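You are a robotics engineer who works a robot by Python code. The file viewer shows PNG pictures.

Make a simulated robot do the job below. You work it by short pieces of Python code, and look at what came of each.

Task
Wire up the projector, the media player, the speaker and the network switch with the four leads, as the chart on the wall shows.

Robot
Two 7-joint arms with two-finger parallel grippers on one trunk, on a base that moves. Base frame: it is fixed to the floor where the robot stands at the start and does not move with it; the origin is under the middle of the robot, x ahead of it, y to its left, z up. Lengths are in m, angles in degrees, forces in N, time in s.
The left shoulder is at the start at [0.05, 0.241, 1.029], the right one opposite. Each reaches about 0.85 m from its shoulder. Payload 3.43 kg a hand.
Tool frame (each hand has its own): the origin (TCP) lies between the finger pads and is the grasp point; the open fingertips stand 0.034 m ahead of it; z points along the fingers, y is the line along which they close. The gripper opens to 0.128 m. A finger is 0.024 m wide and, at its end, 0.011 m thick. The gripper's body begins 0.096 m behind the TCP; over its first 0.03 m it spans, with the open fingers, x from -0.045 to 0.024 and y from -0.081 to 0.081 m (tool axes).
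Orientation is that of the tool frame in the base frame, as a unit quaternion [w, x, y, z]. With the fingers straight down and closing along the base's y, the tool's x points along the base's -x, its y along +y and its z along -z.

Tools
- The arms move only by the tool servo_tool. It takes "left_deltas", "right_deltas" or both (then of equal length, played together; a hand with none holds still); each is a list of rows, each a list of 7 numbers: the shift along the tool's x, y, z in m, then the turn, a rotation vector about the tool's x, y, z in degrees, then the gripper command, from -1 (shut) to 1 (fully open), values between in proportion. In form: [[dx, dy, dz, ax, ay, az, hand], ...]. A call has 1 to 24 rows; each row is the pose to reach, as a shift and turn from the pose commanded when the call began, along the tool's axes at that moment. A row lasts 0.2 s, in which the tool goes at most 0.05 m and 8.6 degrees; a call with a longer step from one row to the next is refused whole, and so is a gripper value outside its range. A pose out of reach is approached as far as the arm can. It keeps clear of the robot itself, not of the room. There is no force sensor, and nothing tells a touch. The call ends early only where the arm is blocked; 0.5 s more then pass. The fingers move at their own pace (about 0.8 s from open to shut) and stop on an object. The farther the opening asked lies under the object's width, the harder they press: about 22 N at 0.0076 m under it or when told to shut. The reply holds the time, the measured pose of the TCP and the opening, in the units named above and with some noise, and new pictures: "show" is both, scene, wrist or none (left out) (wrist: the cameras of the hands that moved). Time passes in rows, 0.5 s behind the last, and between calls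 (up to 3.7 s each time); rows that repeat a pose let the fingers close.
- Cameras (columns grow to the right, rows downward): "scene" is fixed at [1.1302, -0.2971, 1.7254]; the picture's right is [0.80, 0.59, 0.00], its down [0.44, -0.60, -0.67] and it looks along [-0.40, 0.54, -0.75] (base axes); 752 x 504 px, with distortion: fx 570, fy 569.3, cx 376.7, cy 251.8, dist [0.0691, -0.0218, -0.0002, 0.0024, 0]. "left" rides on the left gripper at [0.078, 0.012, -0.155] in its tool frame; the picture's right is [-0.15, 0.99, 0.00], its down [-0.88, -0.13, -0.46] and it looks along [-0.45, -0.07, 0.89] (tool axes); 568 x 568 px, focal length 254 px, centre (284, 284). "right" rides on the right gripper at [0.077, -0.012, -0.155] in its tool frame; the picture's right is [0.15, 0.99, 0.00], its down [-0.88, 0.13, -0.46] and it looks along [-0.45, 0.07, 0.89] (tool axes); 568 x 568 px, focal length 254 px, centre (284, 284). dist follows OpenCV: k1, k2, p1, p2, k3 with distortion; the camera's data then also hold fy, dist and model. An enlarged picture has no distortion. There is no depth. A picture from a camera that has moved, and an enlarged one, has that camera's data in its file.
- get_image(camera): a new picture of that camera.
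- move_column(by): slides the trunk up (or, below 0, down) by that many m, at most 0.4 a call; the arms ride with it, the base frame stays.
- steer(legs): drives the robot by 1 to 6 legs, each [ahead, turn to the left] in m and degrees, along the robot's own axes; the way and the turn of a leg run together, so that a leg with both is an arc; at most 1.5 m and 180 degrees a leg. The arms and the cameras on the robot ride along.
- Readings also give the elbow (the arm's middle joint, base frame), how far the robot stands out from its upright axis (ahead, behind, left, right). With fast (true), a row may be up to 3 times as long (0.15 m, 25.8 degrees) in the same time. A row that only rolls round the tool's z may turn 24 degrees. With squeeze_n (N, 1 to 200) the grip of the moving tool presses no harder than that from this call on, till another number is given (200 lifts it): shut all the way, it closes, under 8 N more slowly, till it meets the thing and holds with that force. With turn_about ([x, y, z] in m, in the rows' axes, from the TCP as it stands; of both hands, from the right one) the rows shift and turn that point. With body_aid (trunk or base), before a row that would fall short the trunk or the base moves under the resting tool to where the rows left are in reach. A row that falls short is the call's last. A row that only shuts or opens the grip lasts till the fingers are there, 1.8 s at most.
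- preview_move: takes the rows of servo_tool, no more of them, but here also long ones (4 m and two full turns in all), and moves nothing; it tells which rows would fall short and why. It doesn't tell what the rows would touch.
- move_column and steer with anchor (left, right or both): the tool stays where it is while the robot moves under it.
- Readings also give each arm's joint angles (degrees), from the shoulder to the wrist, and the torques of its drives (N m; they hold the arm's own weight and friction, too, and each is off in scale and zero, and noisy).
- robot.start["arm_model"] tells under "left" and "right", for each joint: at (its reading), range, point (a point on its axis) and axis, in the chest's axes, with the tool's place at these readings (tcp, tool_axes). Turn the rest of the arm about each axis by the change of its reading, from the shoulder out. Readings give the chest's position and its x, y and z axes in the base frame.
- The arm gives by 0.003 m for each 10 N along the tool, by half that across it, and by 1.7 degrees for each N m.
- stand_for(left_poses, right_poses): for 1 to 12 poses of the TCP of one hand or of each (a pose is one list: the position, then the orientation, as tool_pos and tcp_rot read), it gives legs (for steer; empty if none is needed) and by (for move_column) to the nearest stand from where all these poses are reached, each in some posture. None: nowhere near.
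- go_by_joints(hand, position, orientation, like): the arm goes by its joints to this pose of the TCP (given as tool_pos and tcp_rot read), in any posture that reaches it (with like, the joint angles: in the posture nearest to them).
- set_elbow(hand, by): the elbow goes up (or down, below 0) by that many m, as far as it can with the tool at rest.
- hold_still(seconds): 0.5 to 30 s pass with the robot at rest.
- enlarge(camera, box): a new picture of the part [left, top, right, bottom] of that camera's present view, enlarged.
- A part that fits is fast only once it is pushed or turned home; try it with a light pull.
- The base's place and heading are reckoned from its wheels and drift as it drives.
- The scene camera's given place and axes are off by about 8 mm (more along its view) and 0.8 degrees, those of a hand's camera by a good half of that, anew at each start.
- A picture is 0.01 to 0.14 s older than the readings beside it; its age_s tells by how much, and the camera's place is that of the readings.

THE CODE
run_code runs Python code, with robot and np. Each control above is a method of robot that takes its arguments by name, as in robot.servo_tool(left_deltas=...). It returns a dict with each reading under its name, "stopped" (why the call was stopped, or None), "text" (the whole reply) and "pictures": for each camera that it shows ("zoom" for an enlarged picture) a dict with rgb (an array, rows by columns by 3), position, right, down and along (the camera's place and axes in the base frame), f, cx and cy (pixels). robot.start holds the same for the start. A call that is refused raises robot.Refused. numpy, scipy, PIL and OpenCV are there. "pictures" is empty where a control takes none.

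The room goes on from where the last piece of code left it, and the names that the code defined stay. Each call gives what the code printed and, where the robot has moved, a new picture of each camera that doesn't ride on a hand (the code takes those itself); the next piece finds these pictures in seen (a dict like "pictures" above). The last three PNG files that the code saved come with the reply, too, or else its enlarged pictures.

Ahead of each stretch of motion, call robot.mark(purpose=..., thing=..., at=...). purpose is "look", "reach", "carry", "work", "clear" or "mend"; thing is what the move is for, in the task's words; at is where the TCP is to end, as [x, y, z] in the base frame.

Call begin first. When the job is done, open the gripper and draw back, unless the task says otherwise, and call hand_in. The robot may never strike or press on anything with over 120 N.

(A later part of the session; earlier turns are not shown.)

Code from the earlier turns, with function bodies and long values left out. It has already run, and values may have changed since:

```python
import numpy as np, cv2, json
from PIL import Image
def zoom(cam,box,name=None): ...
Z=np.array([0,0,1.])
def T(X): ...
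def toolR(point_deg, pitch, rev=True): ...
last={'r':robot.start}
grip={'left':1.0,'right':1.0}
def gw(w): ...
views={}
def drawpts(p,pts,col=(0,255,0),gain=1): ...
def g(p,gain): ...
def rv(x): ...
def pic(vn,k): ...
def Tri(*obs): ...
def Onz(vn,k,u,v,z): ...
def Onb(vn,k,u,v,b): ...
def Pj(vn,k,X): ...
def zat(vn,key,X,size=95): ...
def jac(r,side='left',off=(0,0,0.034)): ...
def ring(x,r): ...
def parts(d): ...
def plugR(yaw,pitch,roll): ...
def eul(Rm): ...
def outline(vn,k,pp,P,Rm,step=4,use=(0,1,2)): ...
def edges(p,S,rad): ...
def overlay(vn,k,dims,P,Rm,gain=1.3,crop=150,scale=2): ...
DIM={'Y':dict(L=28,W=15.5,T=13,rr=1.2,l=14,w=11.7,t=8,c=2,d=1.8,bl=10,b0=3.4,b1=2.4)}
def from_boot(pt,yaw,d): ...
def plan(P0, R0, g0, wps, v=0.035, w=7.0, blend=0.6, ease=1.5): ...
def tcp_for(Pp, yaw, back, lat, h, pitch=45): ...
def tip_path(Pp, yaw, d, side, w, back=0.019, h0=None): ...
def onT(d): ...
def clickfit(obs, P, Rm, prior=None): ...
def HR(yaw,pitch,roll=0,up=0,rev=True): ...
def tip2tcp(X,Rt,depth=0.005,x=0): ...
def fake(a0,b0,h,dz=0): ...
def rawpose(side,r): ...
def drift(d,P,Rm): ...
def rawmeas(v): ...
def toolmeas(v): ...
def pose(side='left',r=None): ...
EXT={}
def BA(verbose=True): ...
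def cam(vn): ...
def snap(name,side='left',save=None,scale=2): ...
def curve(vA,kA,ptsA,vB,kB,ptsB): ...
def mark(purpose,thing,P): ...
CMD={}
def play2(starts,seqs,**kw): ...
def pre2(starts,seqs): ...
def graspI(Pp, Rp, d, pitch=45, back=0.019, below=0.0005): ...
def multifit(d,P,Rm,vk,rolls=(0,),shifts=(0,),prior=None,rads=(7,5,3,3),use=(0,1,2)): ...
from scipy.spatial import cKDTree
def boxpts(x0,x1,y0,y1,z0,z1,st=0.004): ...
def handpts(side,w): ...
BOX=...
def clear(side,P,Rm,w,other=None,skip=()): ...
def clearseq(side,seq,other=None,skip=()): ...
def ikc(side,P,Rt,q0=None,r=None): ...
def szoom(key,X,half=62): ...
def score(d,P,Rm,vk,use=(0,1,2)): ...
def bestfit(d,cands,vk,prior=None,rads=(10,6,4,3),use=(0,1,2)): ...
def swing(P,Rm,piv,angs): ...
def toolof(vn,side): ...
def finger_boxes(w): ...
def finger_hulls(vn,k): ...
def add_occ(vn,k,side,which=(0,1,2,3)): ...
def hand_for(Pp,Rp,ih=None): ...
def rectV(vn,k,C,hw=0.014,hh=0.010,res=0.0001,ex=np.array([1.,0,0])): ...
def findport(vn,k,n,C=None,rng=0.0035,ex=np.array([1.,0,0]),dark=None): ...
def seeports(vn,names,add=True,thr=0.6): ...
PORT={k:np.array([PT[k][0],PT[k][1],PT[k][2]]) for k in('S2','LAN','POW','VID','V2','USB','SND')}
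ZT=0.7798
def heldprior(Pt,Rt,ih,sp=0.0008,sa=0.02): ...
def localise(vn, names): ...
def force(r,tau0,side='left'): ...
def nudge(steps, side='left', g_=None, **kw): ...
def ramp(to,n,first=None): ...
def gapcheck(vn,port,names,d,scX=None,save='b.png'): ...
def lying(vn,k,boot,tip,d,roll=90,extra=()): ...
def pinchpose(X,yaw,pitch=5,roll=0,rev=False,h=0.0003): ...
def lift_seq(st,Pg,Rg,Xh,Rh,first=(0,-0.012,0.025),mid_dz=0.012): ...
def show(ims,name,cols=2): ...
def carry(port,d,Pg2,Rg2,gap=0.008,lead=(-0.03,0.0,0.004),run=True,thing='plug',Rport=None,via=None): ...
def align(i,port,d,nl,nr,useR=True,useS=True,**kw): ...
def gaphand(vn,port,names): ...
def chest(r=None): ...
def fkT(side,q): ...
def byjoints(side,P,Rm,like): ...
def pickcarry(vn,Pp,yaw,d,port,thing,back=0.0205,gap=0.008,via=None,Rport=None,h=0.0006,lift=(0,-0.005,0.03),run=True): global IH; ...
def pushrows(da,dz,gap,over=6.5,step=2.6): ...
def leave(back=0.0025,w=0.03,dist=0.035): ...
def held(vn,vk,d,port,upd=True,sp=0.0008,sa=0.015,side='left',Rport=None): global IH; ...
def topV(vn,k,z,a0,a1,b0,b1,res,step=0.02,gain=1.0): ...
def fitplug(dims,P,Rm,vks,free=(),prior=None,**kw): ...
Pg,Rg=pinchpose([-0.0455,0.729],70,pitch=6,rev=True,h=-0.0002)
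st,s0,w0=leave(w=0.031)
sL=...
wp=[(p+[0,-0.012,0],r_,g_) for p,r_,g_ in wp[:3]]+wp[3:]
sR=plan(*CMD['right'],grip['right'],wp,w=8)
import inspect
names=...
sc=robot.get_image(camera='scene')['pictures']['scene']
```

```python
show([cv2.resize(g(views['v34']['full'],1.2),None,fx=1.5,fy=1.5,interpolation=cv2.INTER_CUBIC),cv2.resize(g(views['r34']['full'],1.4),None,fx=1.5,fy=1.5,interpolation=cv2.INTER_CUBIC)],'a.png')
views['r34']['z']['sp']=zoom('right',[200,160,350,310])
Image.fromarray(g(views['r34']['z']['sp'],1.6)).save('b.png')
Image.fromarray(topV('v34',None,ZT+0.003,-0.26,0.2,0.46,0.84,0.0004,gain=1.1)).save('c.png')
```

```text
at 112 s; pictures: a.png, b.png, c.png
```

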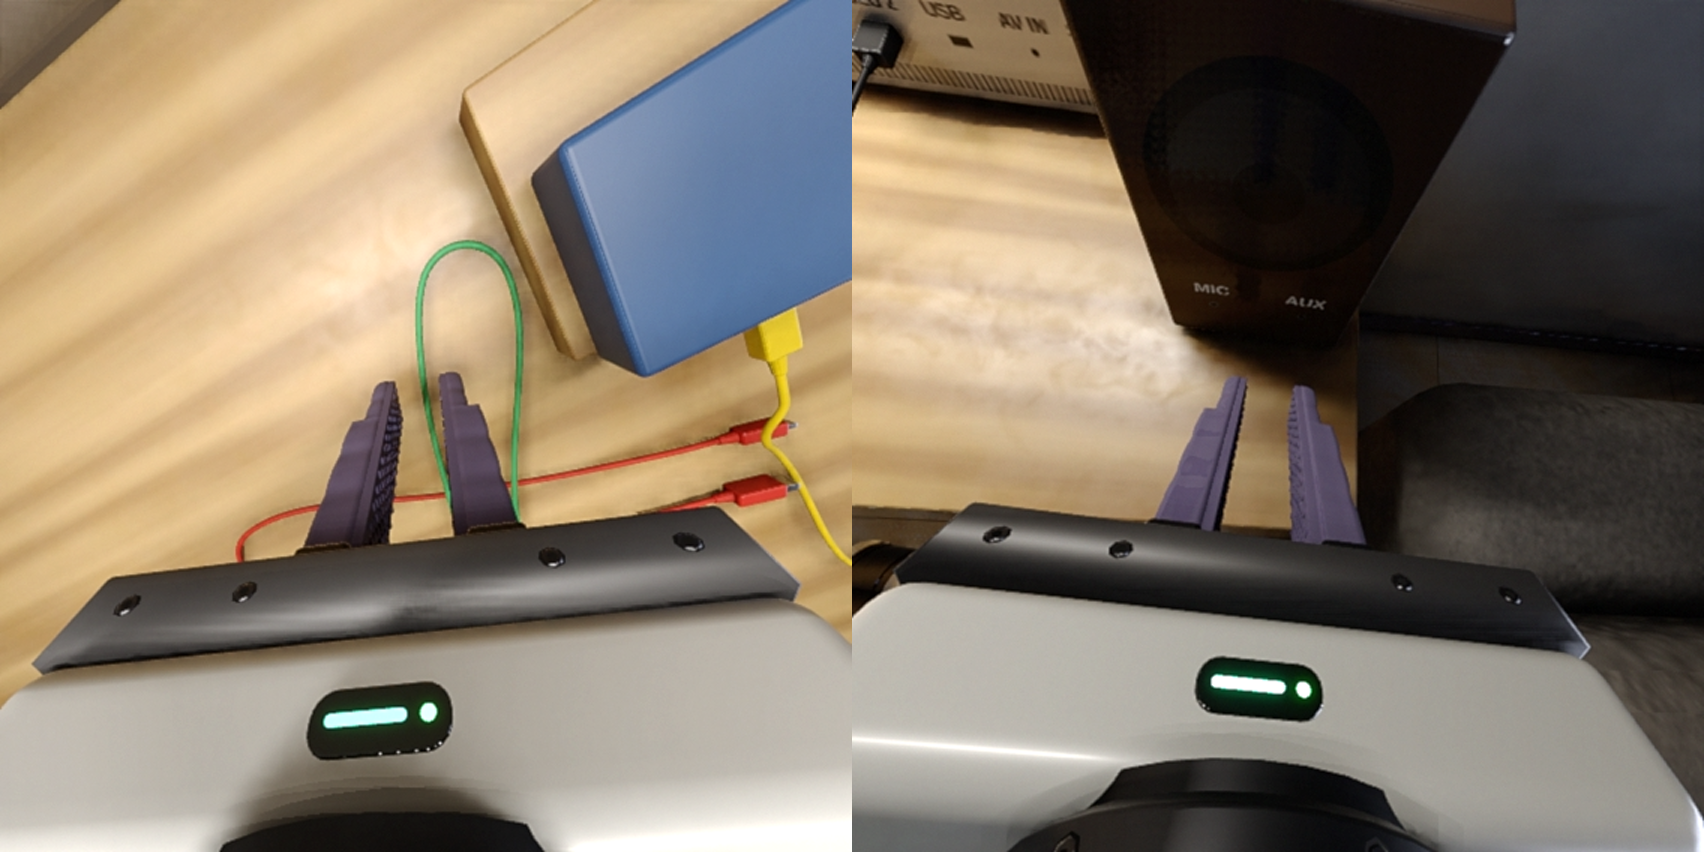

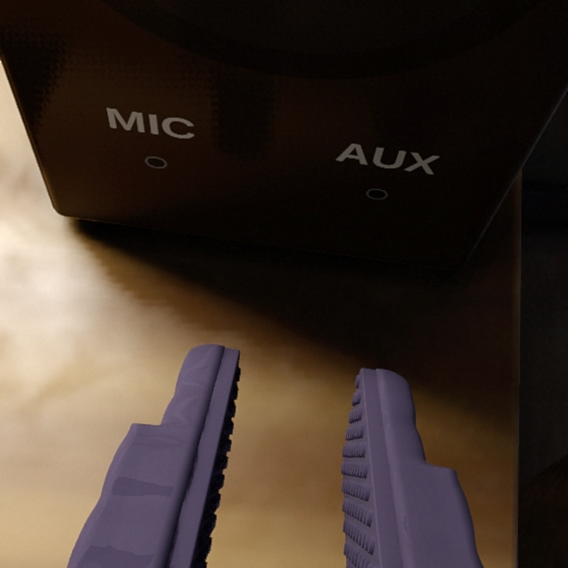

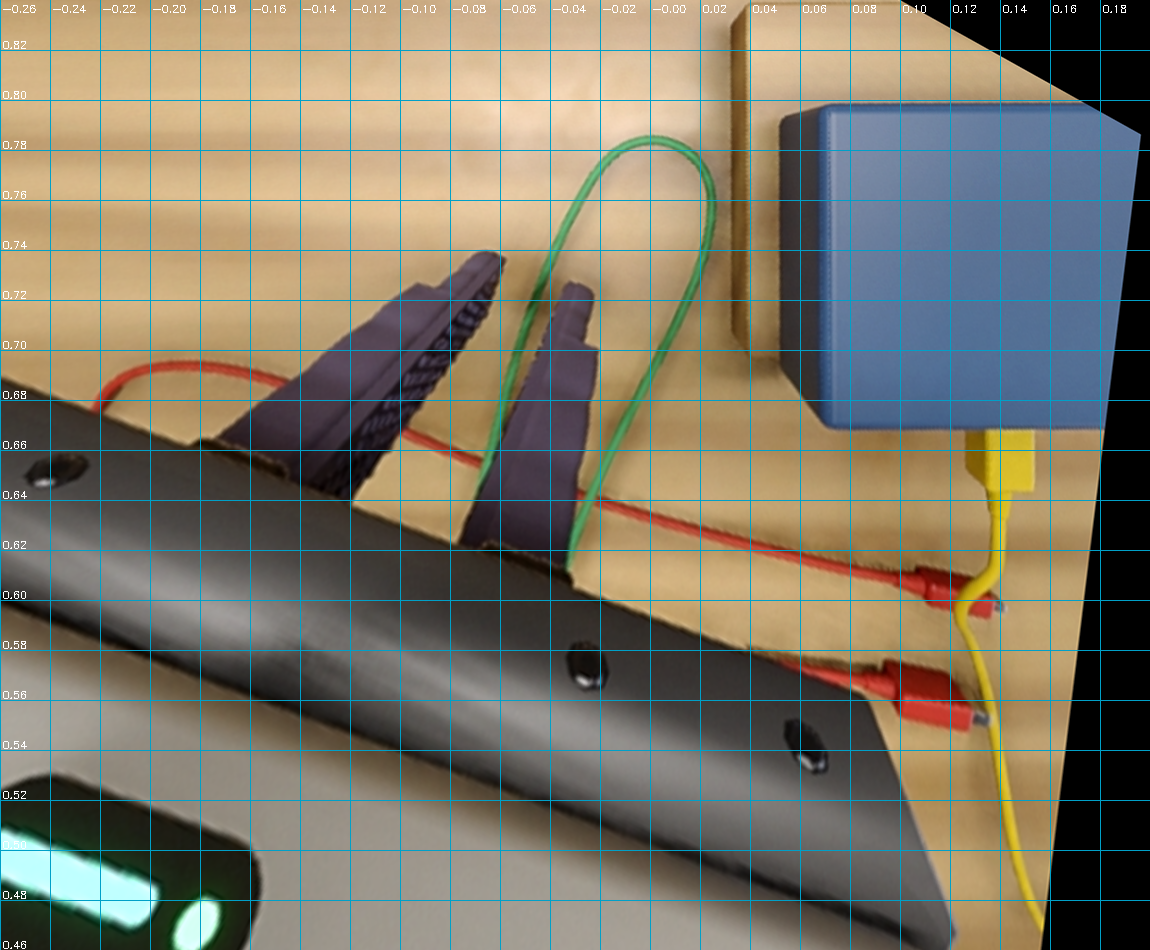

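```python
np.set_printoptions(precision=4,suppress=True)
c1,c2=Onz('r34','sp',58,213,ZT+0.001),Onz('r34','sp',466,268,ZT+0.001);print(c1,c2,np.linalg.norm(c2-c1),np.degrees(np.arctan2(*(c2-c1)[[1,0]])))
ex=(c2-c1)/np.linalg.norm(c2-c1);nrm=np.cross(Z,ex)
def onface(vn,k,u,v,P0,n):
    A_,B_=Onb(vn,k,u,v,0.45),Onb(vn,k,u,v,0.55);t=(P0-A_)@n/((B_-A_)@n);return A_+t*(B_-A_)
print('MIC',onface('r34','sp',156,162,c1,nrm),'AUX',onface('r34','sp',377,194,c1,nrm))
print('chest',T(last['r']['chest position']))
q=None
for P,yaw,pit in [((-0.045,0.72,0.86),70,10),((-0.045,0.70,1.0),72,35),((-0.045,0.68,1.19),75,60),((0.1,0.60,1.2),70,60),((0.35,0.6,1.2),55,60),((0.62,0.62,1.17),45,60),((0.61,0.60,1.1),45,60),((0.57,0.52,0.98),45,50),((0.52,0.42,0.86),45,35)]:
    Rm=toolR(yaw,pit);q=ikc('left',tip2tcp(P,Rm),Rm,q)
print([ (j['range']) for j in robot.start['arm_model']['left']['joints']] if 'joints' in robot.start['arm_model']['left'] else robot.start['arm_model']['left'])
```

```text
[0.6943 0.5192 0.7808] [0.8255 0.5138 0.7808] 0.1313110109180026 -2.325015620274937
MIC [0.7277 0.5178 0.8202] AUX [0.79   0.5153 0.8196]
chest [0.3257 0.0754 1.0266]
left [100  52 -88  58 -89  91  -6] err 0.0 elbow [-0.11  0.39  1.06] wrist [-0.06  0.68  1.12]
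left [110  70 -80  84 -88  84   4] err 0.0 elbow [-0.17  0.31  1.07] wrist [-0.09  0.56  1.22]
left [121  72 -69  88 -92  81  10] err 0.0 elbow [-0.18  0.28  1.09] wrist [-0.1   0.46  1.32]
left [126  67 -67 109 -90  87  33] err 0.0 elbow [-0.17  0.3   1.11] wrist [0.02 0.38 1.33]
left [126  36 -74 101 -95  76  47] err 0.0 elbow [-0.04  0.38  1.19] wrist [0.22 0.41 1.33]
left [124  -7 -83  60 -97  59  41] err 0.0 elbow [0.18 0.4  1.2 ] wrist [0.46 0.46 1.3 ]
left [ 120   -1  -87   79 -108   57   56] err 0.0 elbow [0.15 0.42 1.18] wrist [0.45 0.44 1.23]
left [ 116    3  -91  101 -111   64   72] err 0.0 elbow [0.13 0.43 1.16] wrist [0.43 0.38 1.15]
left [ 112    1  -95  116 -108   70   85] err 0.0 elbow [0.15 0.44 1.14] wrist [0.41 0.31 1.08]
{'at': [112.38, 40.83, -90.58, 84.18, -74.21, 105.51, -134.5], 'range': [[-66.0, 170.0], [-23.0, 147.0], [-147.0, 147.0], [2.0, 144.0], [-164.0, 164.0], [-115.0, 115.0], [-172.0, 172.0]], 'point': [[0.05, 0.1767, 0.0], [0.05, 0.2411, 0.0], [0.1151, 0.302, 0.0268], [0.2791, 0.4287, 0.0941], [0.3567, 0.3774, 0.1251], [0.4946, 0.2373, 0.1797], [0.4946, 0.2373, 0.1247]], 'axis': [[0.0, -1.0, 0.0], [-0.3808, 0.0, 0.9247], [-0.6996, -0.6538, -0.2881], [0.3747, 0.0076, -0.9271], [-0.6762, 0.6864, -0.2677], [0.7123, 0.7018, 0.0001], [-0.0002, 0.0001, 1.0]], 'slides': [False, False, False, False, False, False, False], 'tcp': [0.4947, 0.2373, -0.0563], 'tool_axes': [[-1.0, -0.0013, -0.0002], [-0.0013, 1.0, -0.0001], [0.0002, -0.0001, -1.0]]}
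at 112 s; pictures: none, as the robot has not moved
```

```python
print('spk top corners',Onz('sc',None,555/2,942/2,0.995),Onz('sc',None,800/2,917/2,0.995))
Pg1=Pg+[0.0015,-0.0005,0];st=CMD['left']
s1=plan(*st,grip['left'],[(Pg1,Rg,None,0.008)],ease=1)+[(Pg1,Rg,-1)]
R1,R2_=toolR(70,20),toolR(72,55)
s2=plan(Pg1,Rg,-1,[(Pg1+[0,-0.004,0.04],Rg,None,0.018),(tip2tcp((-0.045,0.705,0.98),R1),R1,None,0.03),(tip2tcp((-0.04,0.67,1.19),R2_),R2_,None,0.028)])
clearseq('left',s1[:-1]+[(p,r_,gw(0.004)) for p,r_,_ in s2])
if pre2({'left':st},{'left':s1+s2}):
    mark('reach','green lead',Pg1);r=play2({'left':st},{'left':s1})
    if not r['stopped'] and r['left_grip_width']>0.0005:
        mark('carry','green lead',s2[-1][0]);r=play2({'left':CMD['left']},{'left':s2})
snap('v35');show([cv2.resize(g(views['v35']['full'],1.2),None,fx=1.5,fy=1.5,interpolation=cv2.INTER_CUBIC),zoom('scene',[230,30,450,280])],'a.png')
```

```text
spk top corners [0.6995 0.5162 0.995 ] [0.7056 0.6737 0.995 ]
left clear {'riser': (0.048, 3), 'table': (-0.001, 3)}
22 rows: every row is in reach
t 113.5 stopped None P [-0.045   0.7244  0.8145] z [ 0.0356  0.1005 -0.9943] y [ 0.9391 -0.3437 -0.0011] w 0.0032 q [86.9, 47.5, -77.8, 51.8, -96.8, 90.4, -9.1] elbow [-0.0955  0.4038  1.0202]
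t 117.4 stopped None P [-0.0473  0.648   1.2073] z [ 0.2542  0.7794 -0.5726] y [ 0.9509 -0.3096  0.0007] w 0.0032 q [115.0, 67.8, -58.3, 82.8, -92.6, 90.7, 5.9] elbow [-0.172   0.3075  1.0925]
at 118 s; pictures: scene, a.png
```

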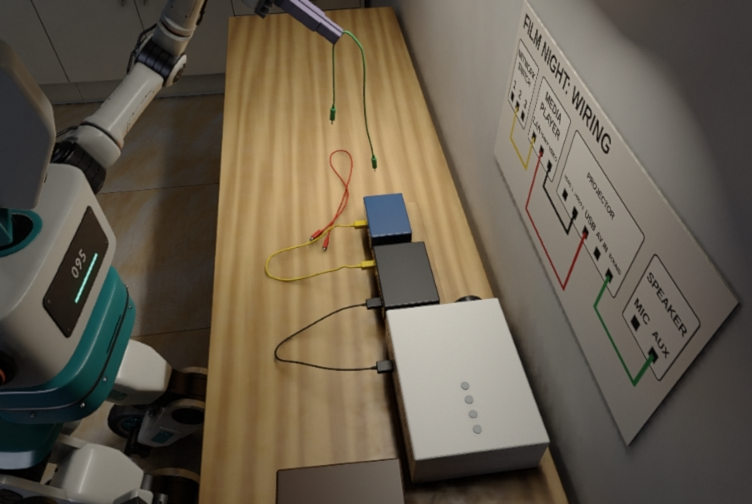

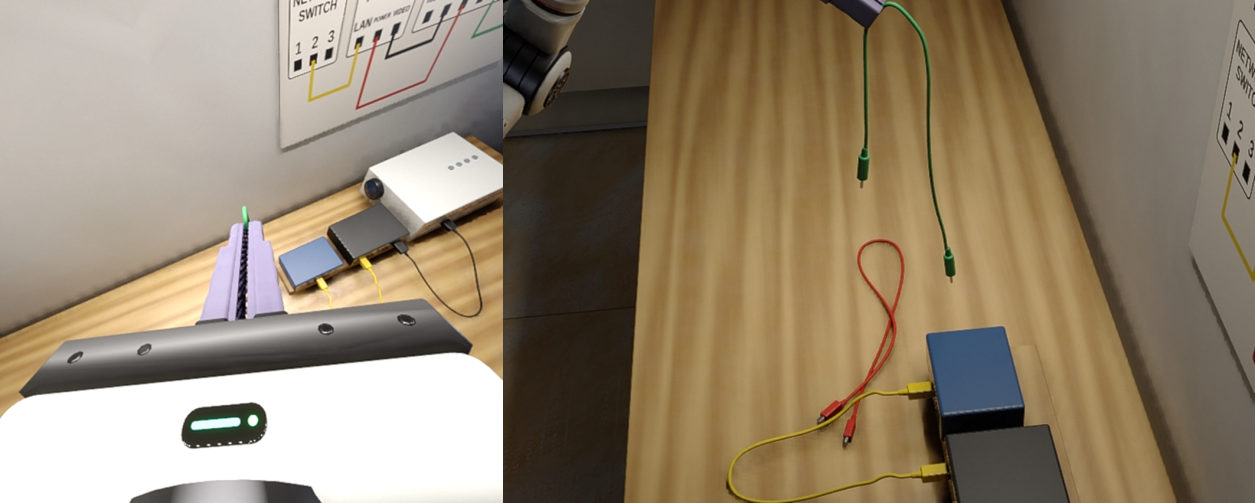

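```python
Pt,Rt=pose('left');Xt_=Pt+Rt[:,2]*0.03
for uv in [(332,123),(375,169),(333,108),(373,157),(362,55),(350,33)]:
    X=onface('sc',None,*uv,Xt_,Rt[:,1]);print(uv,X,'fwd',np.round((X-Xt_)@[np.cos(np.radians(72)),np.sin(np.radians(72)),0],3),'dz',np.round(X[2]-Xt_[2],3))
views['sc']['z']['a']=zoom('scene',[280,140,400,260]);views['sc']['z']['b']=zoom('scene',[290,205,370,265]);show([views['sc']['z']['a'],views['sc']['z']['b']],'a.png')
```

```text
(332, 123) [-0.0462  0.6509  0.9925] fwd -0.021 dz -0.198
(375, 169) [-0.017   0.7401  0.8773] fwd 0.072 dz -0.313
(333, 108) [-0.0447  0.6554  1.031 ] fwd -0.017 dz -0.159
(373, 157) [-0.0184  0.7361  0.9115] fwd 0.068 dz -0.279
(362, 55) [-0.0244  0.7181  1.158 ] fwd 0.049 dz -0.032
(350, 33) [-0.0312  0.6972  1.2008] fwd 0.027 dz 0.011
at 120 s; pictures: a.png
```

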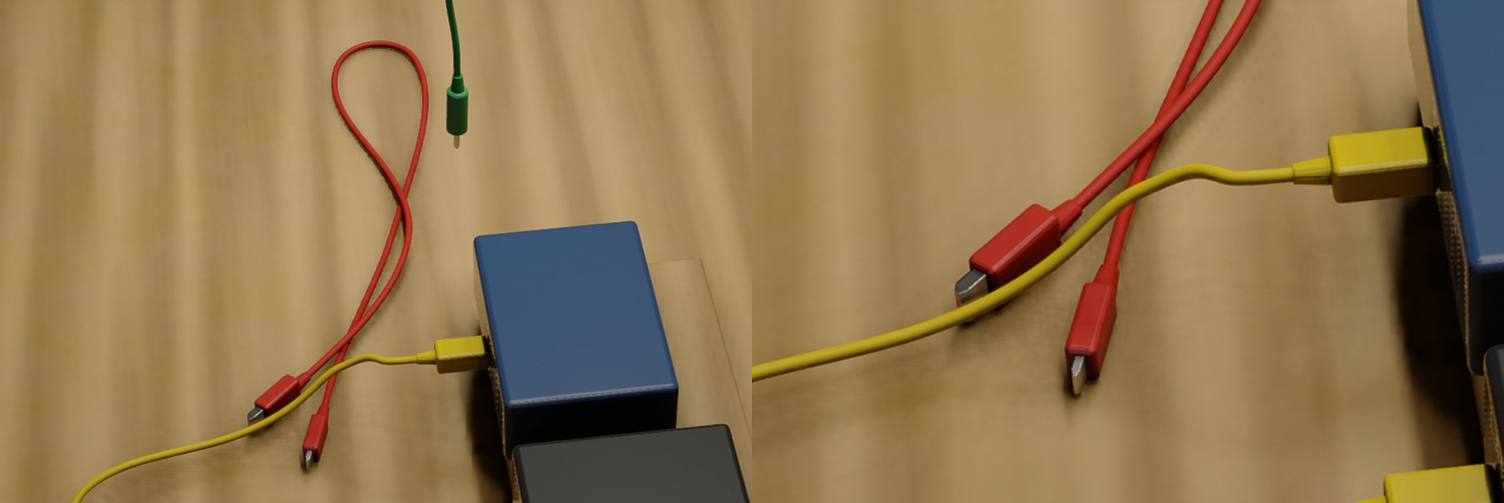

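```python
print('black',[np.round(Onz('sc',None,*uv,ZT+0.003)[:2],3) for uv in [(330,368),(300,365),(283,361),(276,352),(290,337)]])
def wpt(X,yaw,pit,v): Rm=toolR(yaw,pit);return (tip2tcp(X,Rm),Rm,None,v)
wps=[wpt((0.05,0.585,1.20),65,55,0.035),wpt((0.36,0.575,1.19),48,55,0.04),wpt((0.578,0.59,1.16),35,55,0.03),wpt((0.578,0.588,1.09),35,55,0.018),wpt((0.575,0.545,0.978),35,55,0.025),wpt((0.535,0.467,0.885),30,52,0.025),wpt((0.515,0.435,0.845),27,50,0.02)]
q=None
for w_ in wps: q=ikc('left',w_[0],w_[1],q)
st=CMD['left'];s1=plan(*st,-1,wps,blend=0.8)
clearseq('left',[(p,r_,gw(0.004)) for p,r_,_ in s1],[(*CMD['right'],grip['right'])])
if pre2({'left':st},{'left':s1}):
    mark('carry','green lead',s1[-1][0]);r=play2({'left':st},{'left':s1})
snap('v36');snap('r36','right');show([cv2.resize(g(views['v36']['full'],1.1),None,fx=1.5,fy=1.5,interpolation=cv2.INTER_CUBIC),zoom('scene',[200,300,440,500])],'a.png')
```

```text
black [array([0.432, 0.592]), array([0.417, 0.536]), array([0.404, 0.505]), array([0.382, 0.492]), array([0.352, 0.52 ])]
left [124  70 -62 100 -82  93  19] err 0.0 elbow [-0.18  0.29  1.1 ] wrist [-0.04  0.39  1.35]
left [125  35 -72  99 -87  77  40] err 0.0 elbow [-0.04  0.39  1.19] wrist [0.21 0.41 1.34]
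left [122   4 -79  71 -88  62  30] err 0.0 elbow [0.13 0.41 1.2 ] wrist [0.4  0.47 1.31]
left [116   7 -83  83 -96  57  39] err 0.0 elbow [0.11 0.43 1.17] wrist [0.4  0.46 1.24]
left [ 108   10  -89  102 -117   54   59] err 0.0 elbow [0.1  0.45 1.12] wrist [0.4  0.42 1.13]
left [  98   15  -93  121 -131   59   69] err 0.0 elbow [0.07 0.46 1.07] wrist [0.35 0.36 1.05]
left [  91   18  -93  128 -136   62   67] err 0.0 elbow [0.06 0.46 1.03] wrist [0.33 0.34 1.02]
left clear {}
37 rows: every row is in reach
t 128.8 stopped None P [0.4975 0.4252 0.8635] z [ 0.6809  0.3436 -0.6468] y [ 0.4503 -0.8929 -0.0003] w 0.0032 q [89.2, 17.3, -92.0, 127.4, -136.3, 62.5, 66.2] elbow [0.0586 0.4655 1.0208]
at 129 s; pictures: scene, a.png
```

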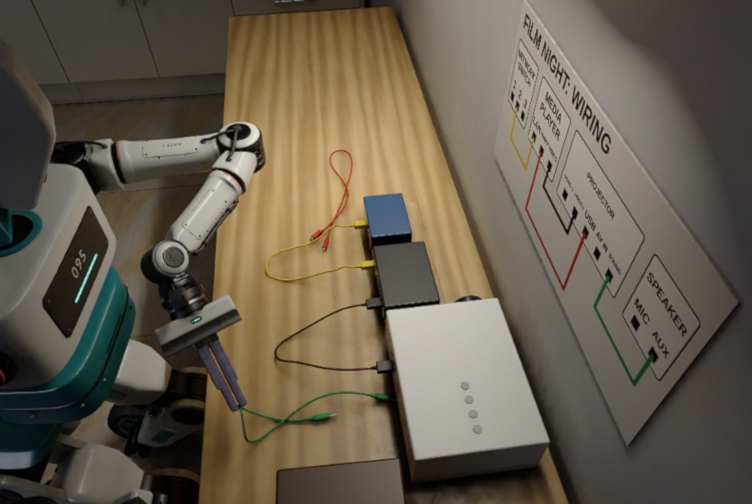

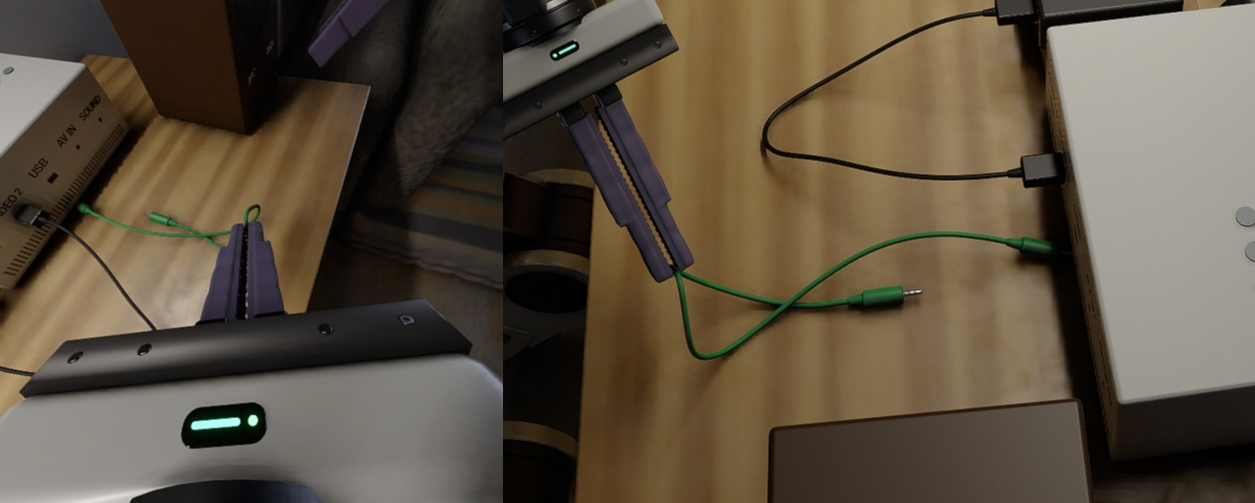

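```python
szoom('g1',[0.55,0.59,ZT]);szoom('g2',[0.52,0.68,ZT]);zat('v36','g1',[0.55,0.59,ZT]);zat('v36','g2',[0.52,0.68,ZT])
Image.fromarray(topV('sc',None,ZT+0.004,0.36,0.76,0.36,0.74,0.0004,gain=1.2)).save('b.png')
show([g(views['sc']['z']['g1'],1.3),g(views['v36']['z']['g2'],1.6),cv2.resize(g(views['r36']['full'],1.4),None,fx=1,fy=1)],'a.png',cols=3)
```

```text
at 129 s; pictures: b.png, a.png
```

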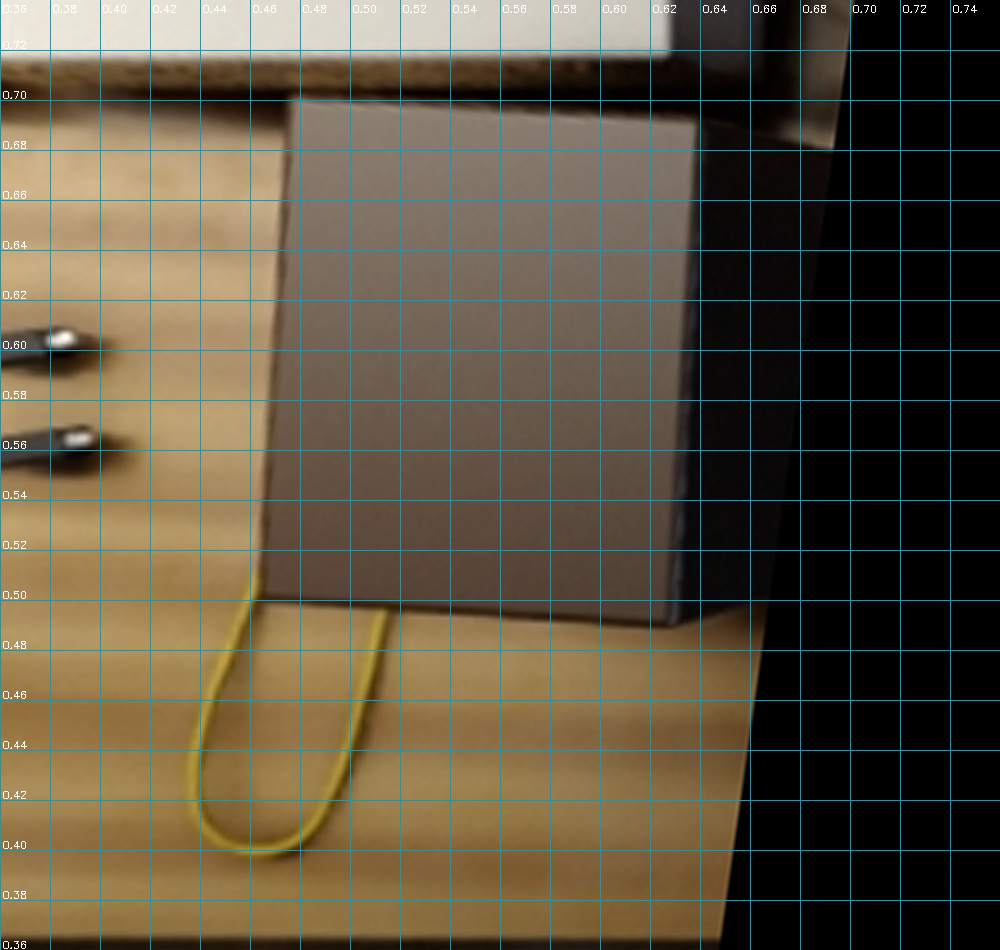

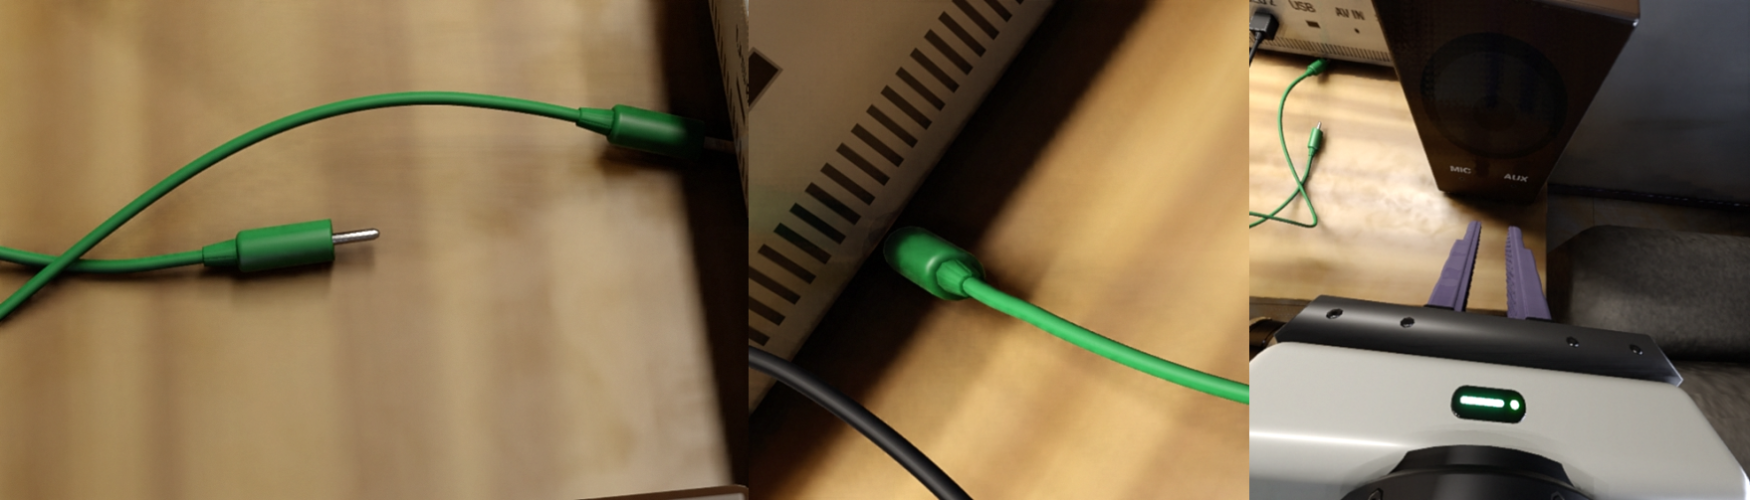

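```python
print(views['sc'].keys())
dG=DIM['G']
k=views['sc']['z']['g1']['rgb'].shape[1]/749
P1_,R1_=lying('sc','g1',(203*k,257*k),(380*k,233*k),dG,roll=0);print(P1_,eul(R1_))
Xb=Onz('sc','g1',580*k,116*k,ZT+0.0058);Xf=Onz('sc','g1',703*k,140*k,ZT+0.0058);print(Xb,Xf,np.degrees(np.arctan2(*(Xf-Xb)[[1,0]])))
AUX=np.array([0.79,0.514,0.8205]);PORT['AUX']=AUX
Pi,Ri=graspI(np.array([0,0,0.]),np.eye(3),{'T':11.5},back=0.0205,below=-0.0006);ihG=(Ri.T@(-Pi),Ri.T)
for roll in(-20,-25,-30):
    Pa,Ra=hand_for(PORT['SND'],plugR(90,0,roll),ihG);print(roll,Pa,Ra[:,2],clear('right',Pa,Ra,0.012));ikc('right',Pa,Ra)
    Xh_=handpts('right',0.012)@Ra.T+Pa-[0,0.022,0]
    for cpos in[(0.2,0.42,1.03),(0.2,0.46,1.03),(0.2,0.46,0.98),(0.2,0.5,1.0)]:
        tgt=PORT['SND']-[0,0.012,0];ln=tgt+np.linspace(0.04,1,200)[:,None]*(np.array(cpos)-tgt);print('   ',cpos,round(cKDTree(Xh_).query(ln)[0].min(),3))
```

```text
dict_keys(['side', 'full', 'z', 'stand'])
P [0.5283 0.5832 0.7856] eul [89.7 -0.  -0. ] sd [0.27 0.13 0.5 ] [1.1 0.1 0.6] rms 0.34 {}
[0.5283 0.5832 0.7856] [89.7081 -0.0395 -0.0007]
[0.499  0.6602 0.7856] [0.512  0.6955 0.7856] 69.71792113821712
-20 [0.6188 0.668  0.8535] [ 0.2418  0.7071 -0.6645] {'switch': 0.35753875683065117, 'player': 0.18697190435298552, 'riser': 0.19174484544367543, 'proj': 0.0034294372515228932, 'spk': 0.005417265899688828, 'table': 0.03664624056641619}
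right [  78   41  -78  104 -144   82   46] err 0.0 elbow [0.79 0.31 0.98] wrist [0.56 0.5  1.01]
    (0.2, 0.42, 1.03) 0.003
    (0.2, 0.46, 1.03) 0.005
    (0.2, 0.46, 0.98) 0.003
    (0.2, 0.5, 1.0) 0.005
-25 [0.6166 0.668  0.8526] [ 0.2988  0.7071 -0.6409] {'switch': 0.3498795850278259, 'player': 0.17893215530121265, 'riser': 0.18211854967138214, 'proj': 0.0034294372515227822, 'spk': 0.013234530303509295, 'table': 0.035448004447169335}
right [  80   39  -81  103 -146   84   46] err 0.0 elbow [0.78 0.32 0.99] wrist [0.55 0.5  1.  ]
    (0.2, 0.42, 1.03) 0.004
    (0.2, 0.46, 1.03) 0.005
    (0.2, 0.46, 0.98) 0.004
    (0.2, 0.5, 1.0) 0.006
-30 [0.6145 0.668  0.8515] [ 0.3536  0.7071 -0.6124] {'switch': 0.34181782885657624, 'player': 0.17204233332563695, 'riser': 0.17328264013939249, 'proj': 0.0034294372515227822, 'spk': 0.021406451125629, 'table': 0.03433996917051019}
right [  81   37  -85  103 -149   87   46] err 0.0 elbow [0.78 0.33 0.99] wrist [0.53 0.5  1.  ]
    (0.2, 0.42, 1.03) 0.005
    (0.2, 0.46, 1.03) 0.006
    (0.2, 0.46, 0.98) 0.005
    (0.2, 0.5, 1.0) 0.006
at 129 s; pictures: a.png
```

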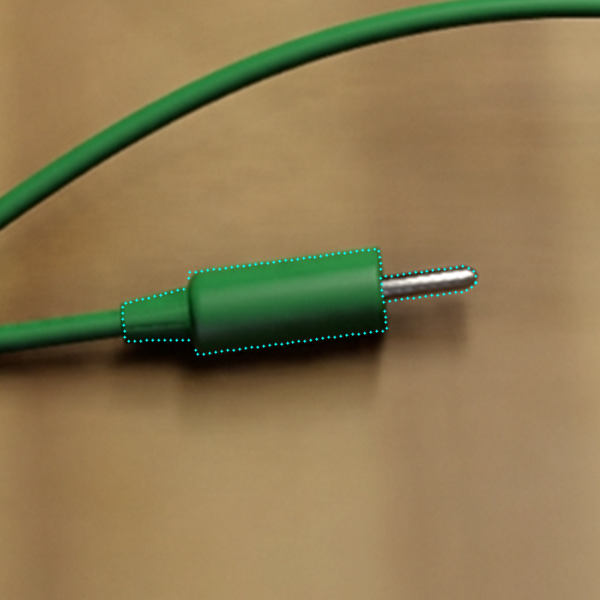

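```python
BOX['spk']=((0.694,0.832),(0.512,0.677),(0.78,1.0))
def newsc(): views['sc']['z']['full']=robot.get_image(camera='scene')['pictures']['scene'];return views['sc']['z']['full']
newsc()
# black cable from the scene picture and the right camera
szoom('k',[0.46,0.63,0.82]);zat('r36','k',[0.46,0.64,0.82],size=120)
show([g(views['sc']['z']['k'],1.3),g(views['r36']['z']['k'],1.3)],'a.png')
q=None
for P,yaw,pit in[((0.42,0.44,0.90),25,55),((0.32,0.50,0.91),22,62),((0.30,0.52,0.92),25,62)]:
    Rm=toolR(yaw,pit);q=ikc('left',P,Rm,q);c=np.array(P)+Rm@EXT['left'][0];print('cam',c)
Pp=np.array([0.512,0.6955,ZT+0.00576]);Pmid=Pp-plugR(70,0,0)[:,0]*0.016
for yaw in(70,80,90):
    Rp=plugR(yaw,0,0);Pi,Ri=graspI(Pmid+Rp[:,0]*0.016,Rp,{'T':11.5},back=0.0205,below=-0.0006);ikc('right',Pi,Ri);print(clear('right',Pi,Ri,0.024))
    Xh_=handpts('right',0.024)@Ri.T+Pi;blk=np.array([[0.4698,b,0.8278] for b in np.arange(0.655,0.675,0.002)]+[np.array([0.4698,0.655,0.8278])+t*np.array([-0.015,-0.06,-0.012]) for t in np.linspace(0,1.5,40)]);print('black',cKDTree(Xh_).query(blk)[0].min())
Pa,Ra=hand_for(AUX,plugR(87.7,0,0),ihG);ikc('right',Pa,Ra);print(clear('right',Pa,Ra,0.012))
```

```text
left [  85   38  -83  139 -131   57   54] err 0.0 elbow [-0.05  0.43  1.01] wrist [0.24 0.36 1.04]
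cam [0.3516 0.3921 1.0547]
left [  78   66  -78  135 -107   33   15] err 0.0 elbow [-0.16  0.33  1.  ] wrist [0.13 0.42 1.02]
cam [0.2322 0.4489 1.0535]
left [  76   68  -74  133 -103   35   12] err 0.0 elbow [-0.17  0.32  1.  ] wrist [0.11 0.43 1.03]
cam [0.215  0.4644 1.0635]
right [  82   23  -89   97 -143   87   88] err 0.0 elbow [0.71 0.37 0.99] wrist [0.44 0.5  0.98]
{'switch': 0.2429475601286942, 'player': 0.09176135059975744, 'riser': 0.10500537005925034, 'proj': 0.003950122844292525, 'spk': 0.1356297183434273, 'table': -8.999999999992347e-05}
black 0.0007728670526647904
right [  78   28  -83  101 -144   81   77] err 0.0 elbow [0.74 0.35 0.97] wrist [0.47 0.5  0.98]
{'switch': 0.2600124354264519, 'player': 0.10813591280927394, 'riser': 0.10764863882040777, 'proj': 0.0072600669671095686, 'spk': 0.1200263646718065, 'table': -8.999999999992347e-05}
black 0.0010898916397678294
right [  73   33  -77  104 -143   75   64] err 0.0 elbow [0.76 0.33 0.95] wrist [0.51 0.49 0.98]
{'switch': 0.2753395672000853, 'player': 0.12248006602666345, 'riser': 0.10979411505525075, 'proj': 0.011064519184097232, 'spk': 0.10647232229321069, 'table': -8.999999999992347e-05}
black 0.005746954650599671
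right [  43  102  -51  128 -115   40   39] err 0.0 elbow [0.87 0.03 1.07] wrist [0.78 0.31 1.01]
{'switch': 0.605946070109511, 'player': 0.45044945727376645, 'riser': 0.4466800555405731, 'proj': 0.2214544388856776, 'spk': 0.0008443534465761848, 'table': 0.03484999999999994}
at 129 s; pictures: a.png
```

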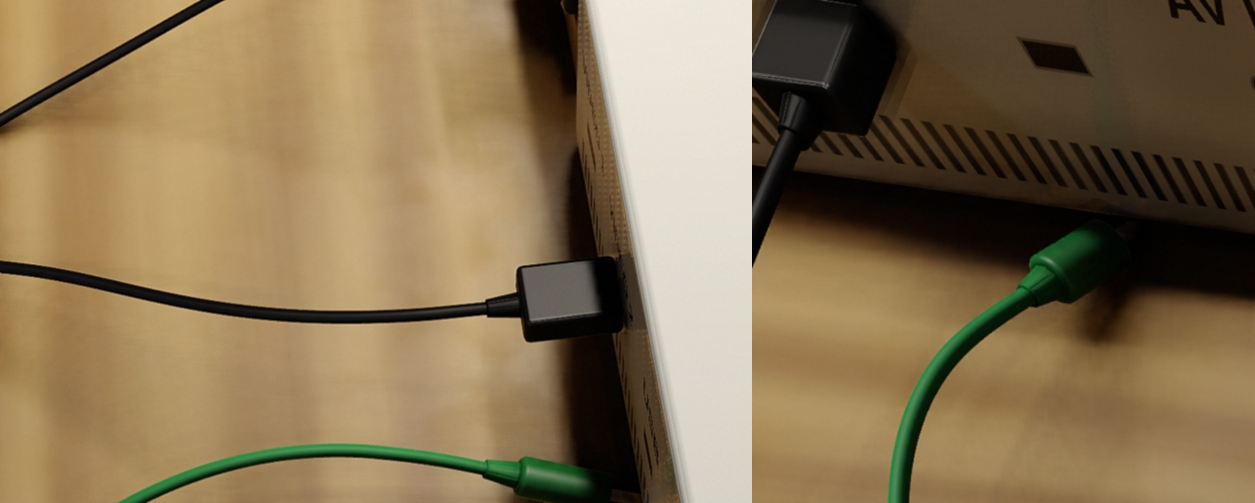

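```python
h=503;ks=views['sc']['z']['k']['rgb'].shape[0]/h;kr=views['r36']['z']['k']['rgb'].shape[0]/h
print(Tri(('sc','k',484*ks,468*ks),('r36','k',(1024-752)*kr,297*kr)))
print('black boot',Tri(('sc','k',487*ks,308*ks),('r36','k',(790-752)*kr,146*kr)))
kv=views['v36']['z']['g2']['rgb'].shape[0]/500
print(Tri(('sc','k',484*ks,468*ks),('v36','g2',(968-749)*kv,286*kv)))
```

```text
(array([0.5063, 0.6588, 0.7997]), [0.0, 0.0])
black boot (array([0.4697, 0.6647, 0.8287]), [0.0004, 0.0004])
(array([0.5053, 0.6591, 0.7985]), [0.0004, 0.0004])
at 129 s; pictures: none, as the robot has not moved
```

```python
stL,stR=CMD['left'],CMD['right']
RwL=toolR(22,62);PwL=np.array([0.31,0.505,0.915])
sL=[(*stL,gw(0.03))]+plan(*stL,gw(0.03),[(stL[0]-stL[1][:,2]*0.04+[0,0,0.005],stL[1],None,0.018),((0.40,0.44,0.91),toolR(25,56),None,0.03),(PwL,RwL,gw(0.022),0.025)])
Rv=toolR(84,45);Pv=np.array([0.518,0.625,0.862])
sR=[(*stR,grip['right'])]*4+plan(*stR,grip['right'],[((0.625,0.43,0.895),toolR(88,43),None,0.035),((0.55,0.54,0.885),toolR(86,45),None,0.03),(Pv,Rv,None,0.02)],blend=0.9)
clearseq('left',sL+[sL[-1]]*10,sR);clearseq('right',sR,sL)
if pre2({'left':stL,'right':stR},{'left':sL,'right':sR}):
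    mark('clear','green lead',PwL);r=play2({'left':stL},{'left':sL[:4]})
    mark('reach','green lead plug',Pv);r=play2({'left':CMD['left'],'right':stR},{'left':sL[4:],'right':sR[4:]})
snap('v37');snap('r37','right');X=np.array([0.513,0.675,ZT+0.006]);zat('r37','p',X);szoom('p',X)
show([g(views['r37']['full'],1.3),g(views['r37']['z']['p'],1.6),g(views['v37']['full'],1.2)],'a.png',cols=3);show([g(views['sc']['z']['p'],1.4)],'b.png',cols=1)
```

```text
left clear {}
right clear {'proj': (0.044, 18), 'table': (0.049, 18)}
19 rows: right hand would fall short: row 7, 8, 9, 10, 11 (row 7: joint 4 at its end (1 is at the shoulder); short by 0.033 m and 1.0 degrees; another posture of the arm reaches the last pose; with body_aid the robot looks for a place from which the rows are in reach)
at 129 s; pictures: scene, a.png, b.png
```

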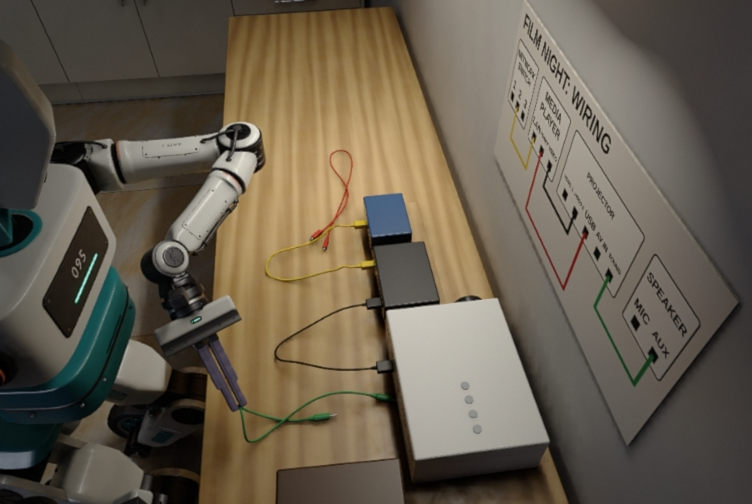

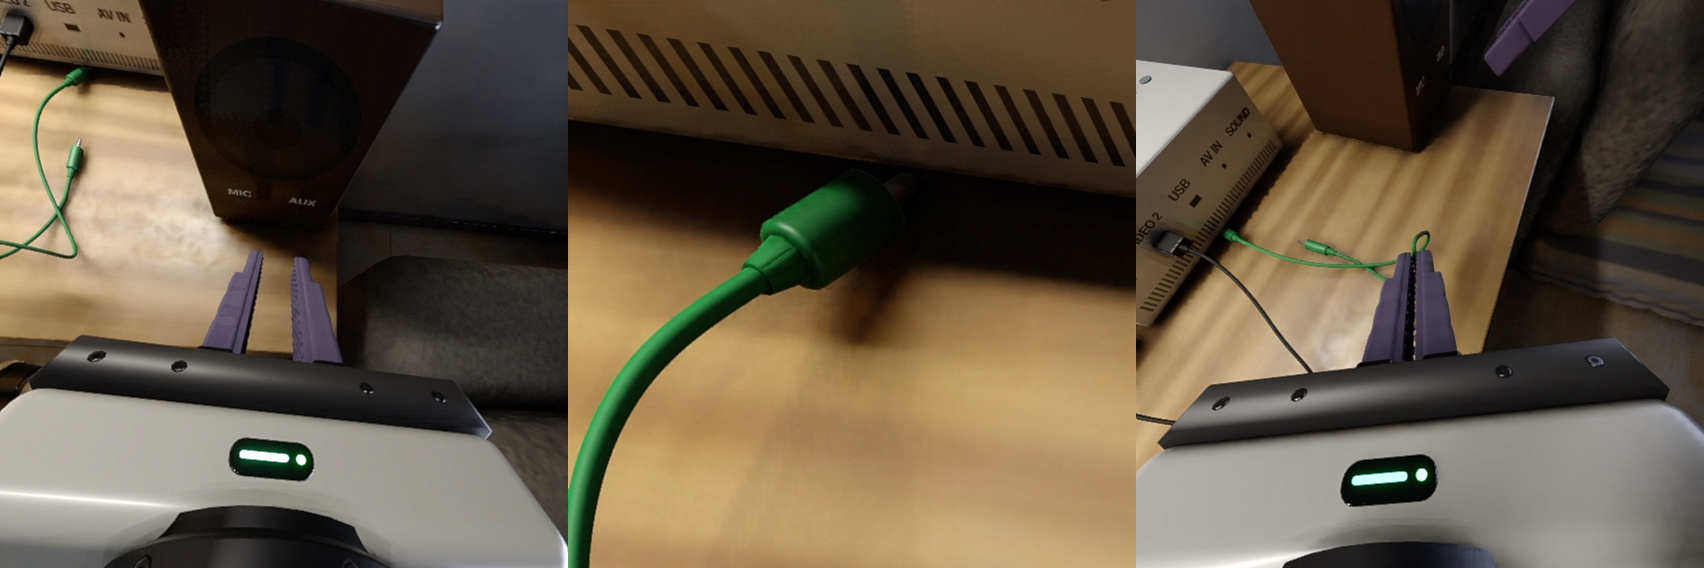

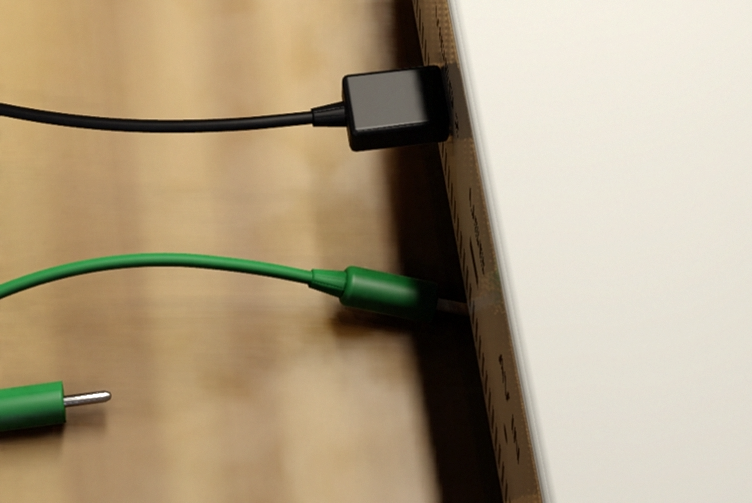

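```python
sR=[(*stR,grip['right'])]*4+plan(*stR,grip['right'],[((0.715,0.45,0.895),toolR(86,33),None,0.03),((0.61,0.472,0.895),toolR(86,30),None,0.035),((0.545,0.555,0.885),toolR(85,40),None,0.03),(Pv,Rv,None,0.02)],blend=0.8)
clearseq('left',sL+[sL[-1]]*10,sR);clearseq('right',sR,sL)
if pre2({'left':stL,'right':stR},{'left':sL,'right':sR}):
    mark('clear','green lead',PwL);r=play2({'left':stL},{'left':sL[:4]})
    mark('reach','green lead plug',Pv);r=play2({'left':CMD['left'],'right':stR},{'left':sL[4:],'right':sR[4:]})
    snap('v37');snap('r37','right');X=np.array([0.513,0.675,ZT+0.006]);zat('r37','p',X);szoom('p',X)
    show([g(views['r37']['full'],1.3),g(views['r37']['z']['p'],1.6),g(views['v37']['full'],1.2)],'a.png',cols=3);show([g(views['sc']['z']['p'],1.4)],'b.png',cols=1)
```

```text
left clear {}
right clear {'proj': (0.044, 18), 'spk': (0.028, 7), 'table': (0.049, 18)}
19 rows: every row is in reach
t 130.5 stopped None P [0.4685 0.4136 0.8926] z [ 0.6879  0.344  -0.6391] y [ 0.4512 -0.8924  0.0053] w 0.0302 q [92.7, 22.4, -88.9, 133.8, -131.5, 63.9, 66.7] elbow [0.0301 0.4567 1.0442]
t 133.8 stopped None P [0.3108 0.5052 0.9157] z [ 0.8166  0.3311 -0.4728] y [ 0.3764 -0.9265  0.0012] w 0.0223 q [95.0, 67.6, -95.3, 134.5, -101.4, 27.0, 13.9] elbow [-0.1679  0.3251  1.0353]
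t 133.8 stopped None P [0.5177 0.6255 0.8618] z [ 0.0727  0.7012 -0.7093] y [ 0.9951 -0.0988  0.0044] w 0.0248 q [67.4, 32.0, -63.0, 112.4, -145.1, 92.4, 63.1] elbow [0.7484 0.3281 0.9314]
at 134 s; pictures: scene, a.png, b.png
```

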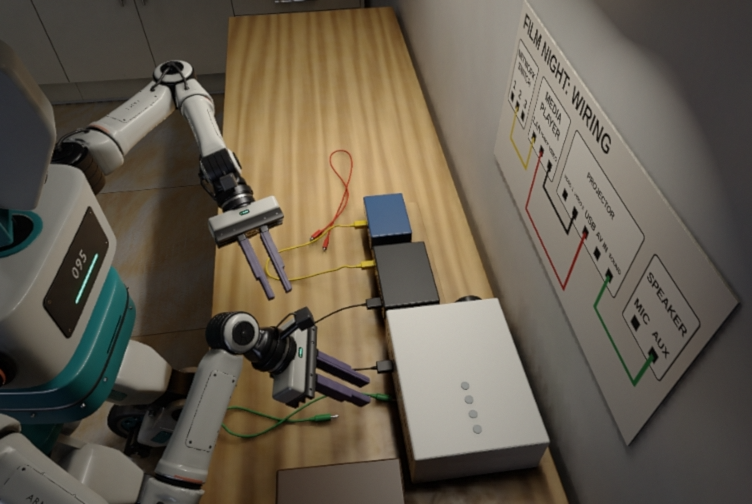

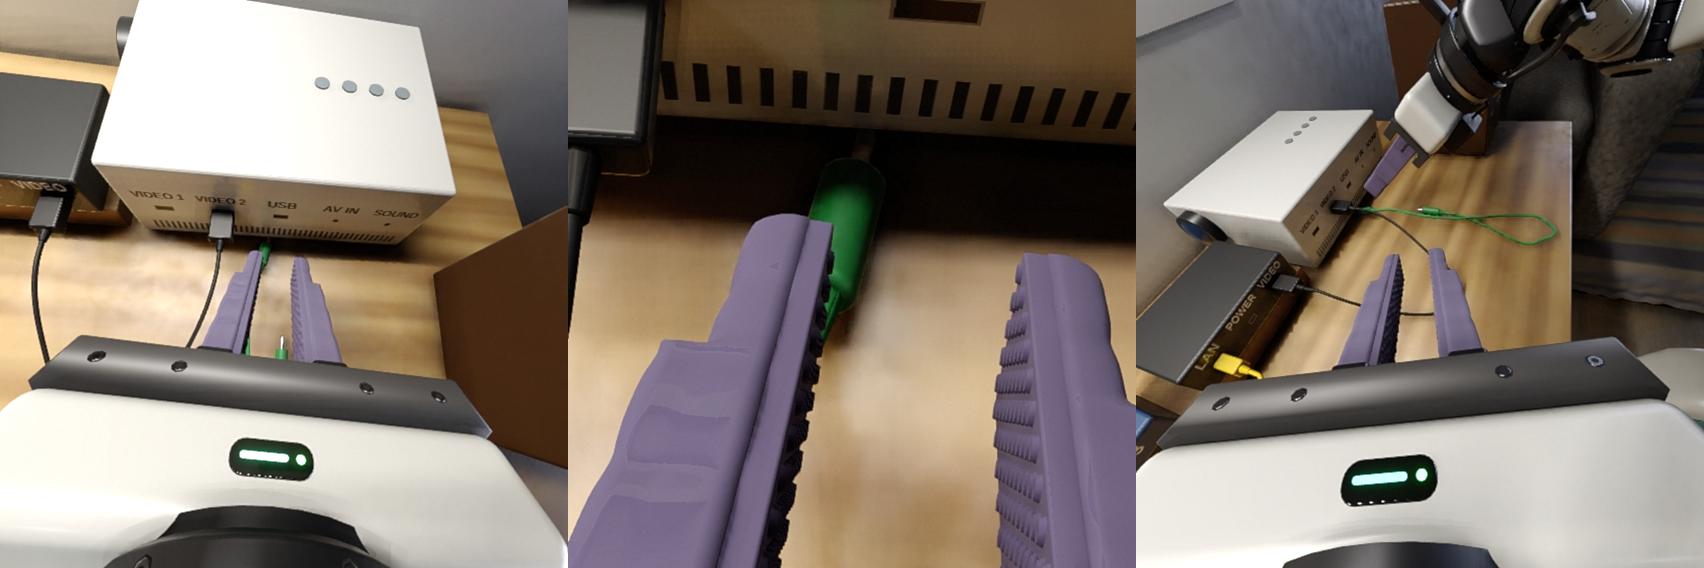

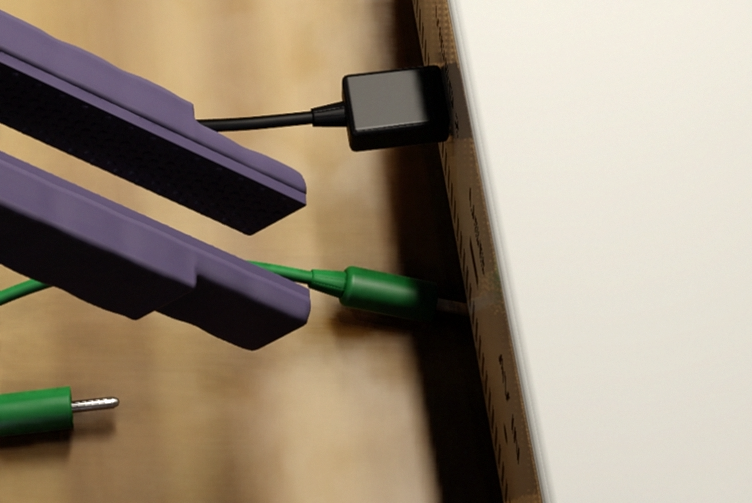

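```python
localise('r37',['V1','USB','AV','SND']);add_occ('sc','p','right')
Xb=np.array([0.5058,0.659,0.799]);c=[]
for yaw in(72,78):
    for up in(-12,-18,-24):
        Rm=plugR(yaw,up,0);c.append((Xb+Rm[:,0]*0.0375,Rm))
vk=[('sc','p'),('r37','p'),('r36','k'),('v36','g2')]
Pq,Rq=bestfit(dG,c,vk,rads=(6,4,3));print('tip',Pq+Rq[:,0]*0.0136,'boot',Pq-Rq[:,0]*0.0375)
show([overlay(*x,dG,Pq,Rq,crop=130,gain=2.0) for x in vk],'a.png',cols=2)
```

```text
r37 V1 [0.67 2.18] 0.99;   r37 USB [-0.07  2.07] 0.99;   r37 AV [-0.43  2.12] 0.97;   r37 SND [-0.84  2.16] 0.98;
    r37 shift [-0.05 -0.92 -0.63 -0.45 -0.05  0.03] cost 1.6
   0.399 [0.5123 0.6942 0.7869] [ 79.2 -18.5   0.4]
   0.365 [0.5122 0.6939 0.7832] [ 79.2 -24.6   0.5]
   0.309 [0.5127 0.6957 0.7893] [ 78.9 -11.1   0.2]
tip [0.5147 0.7069 0.7826] boot [0.5056 0.6593 0.7988]
at 134 s; pictures: a.png
```

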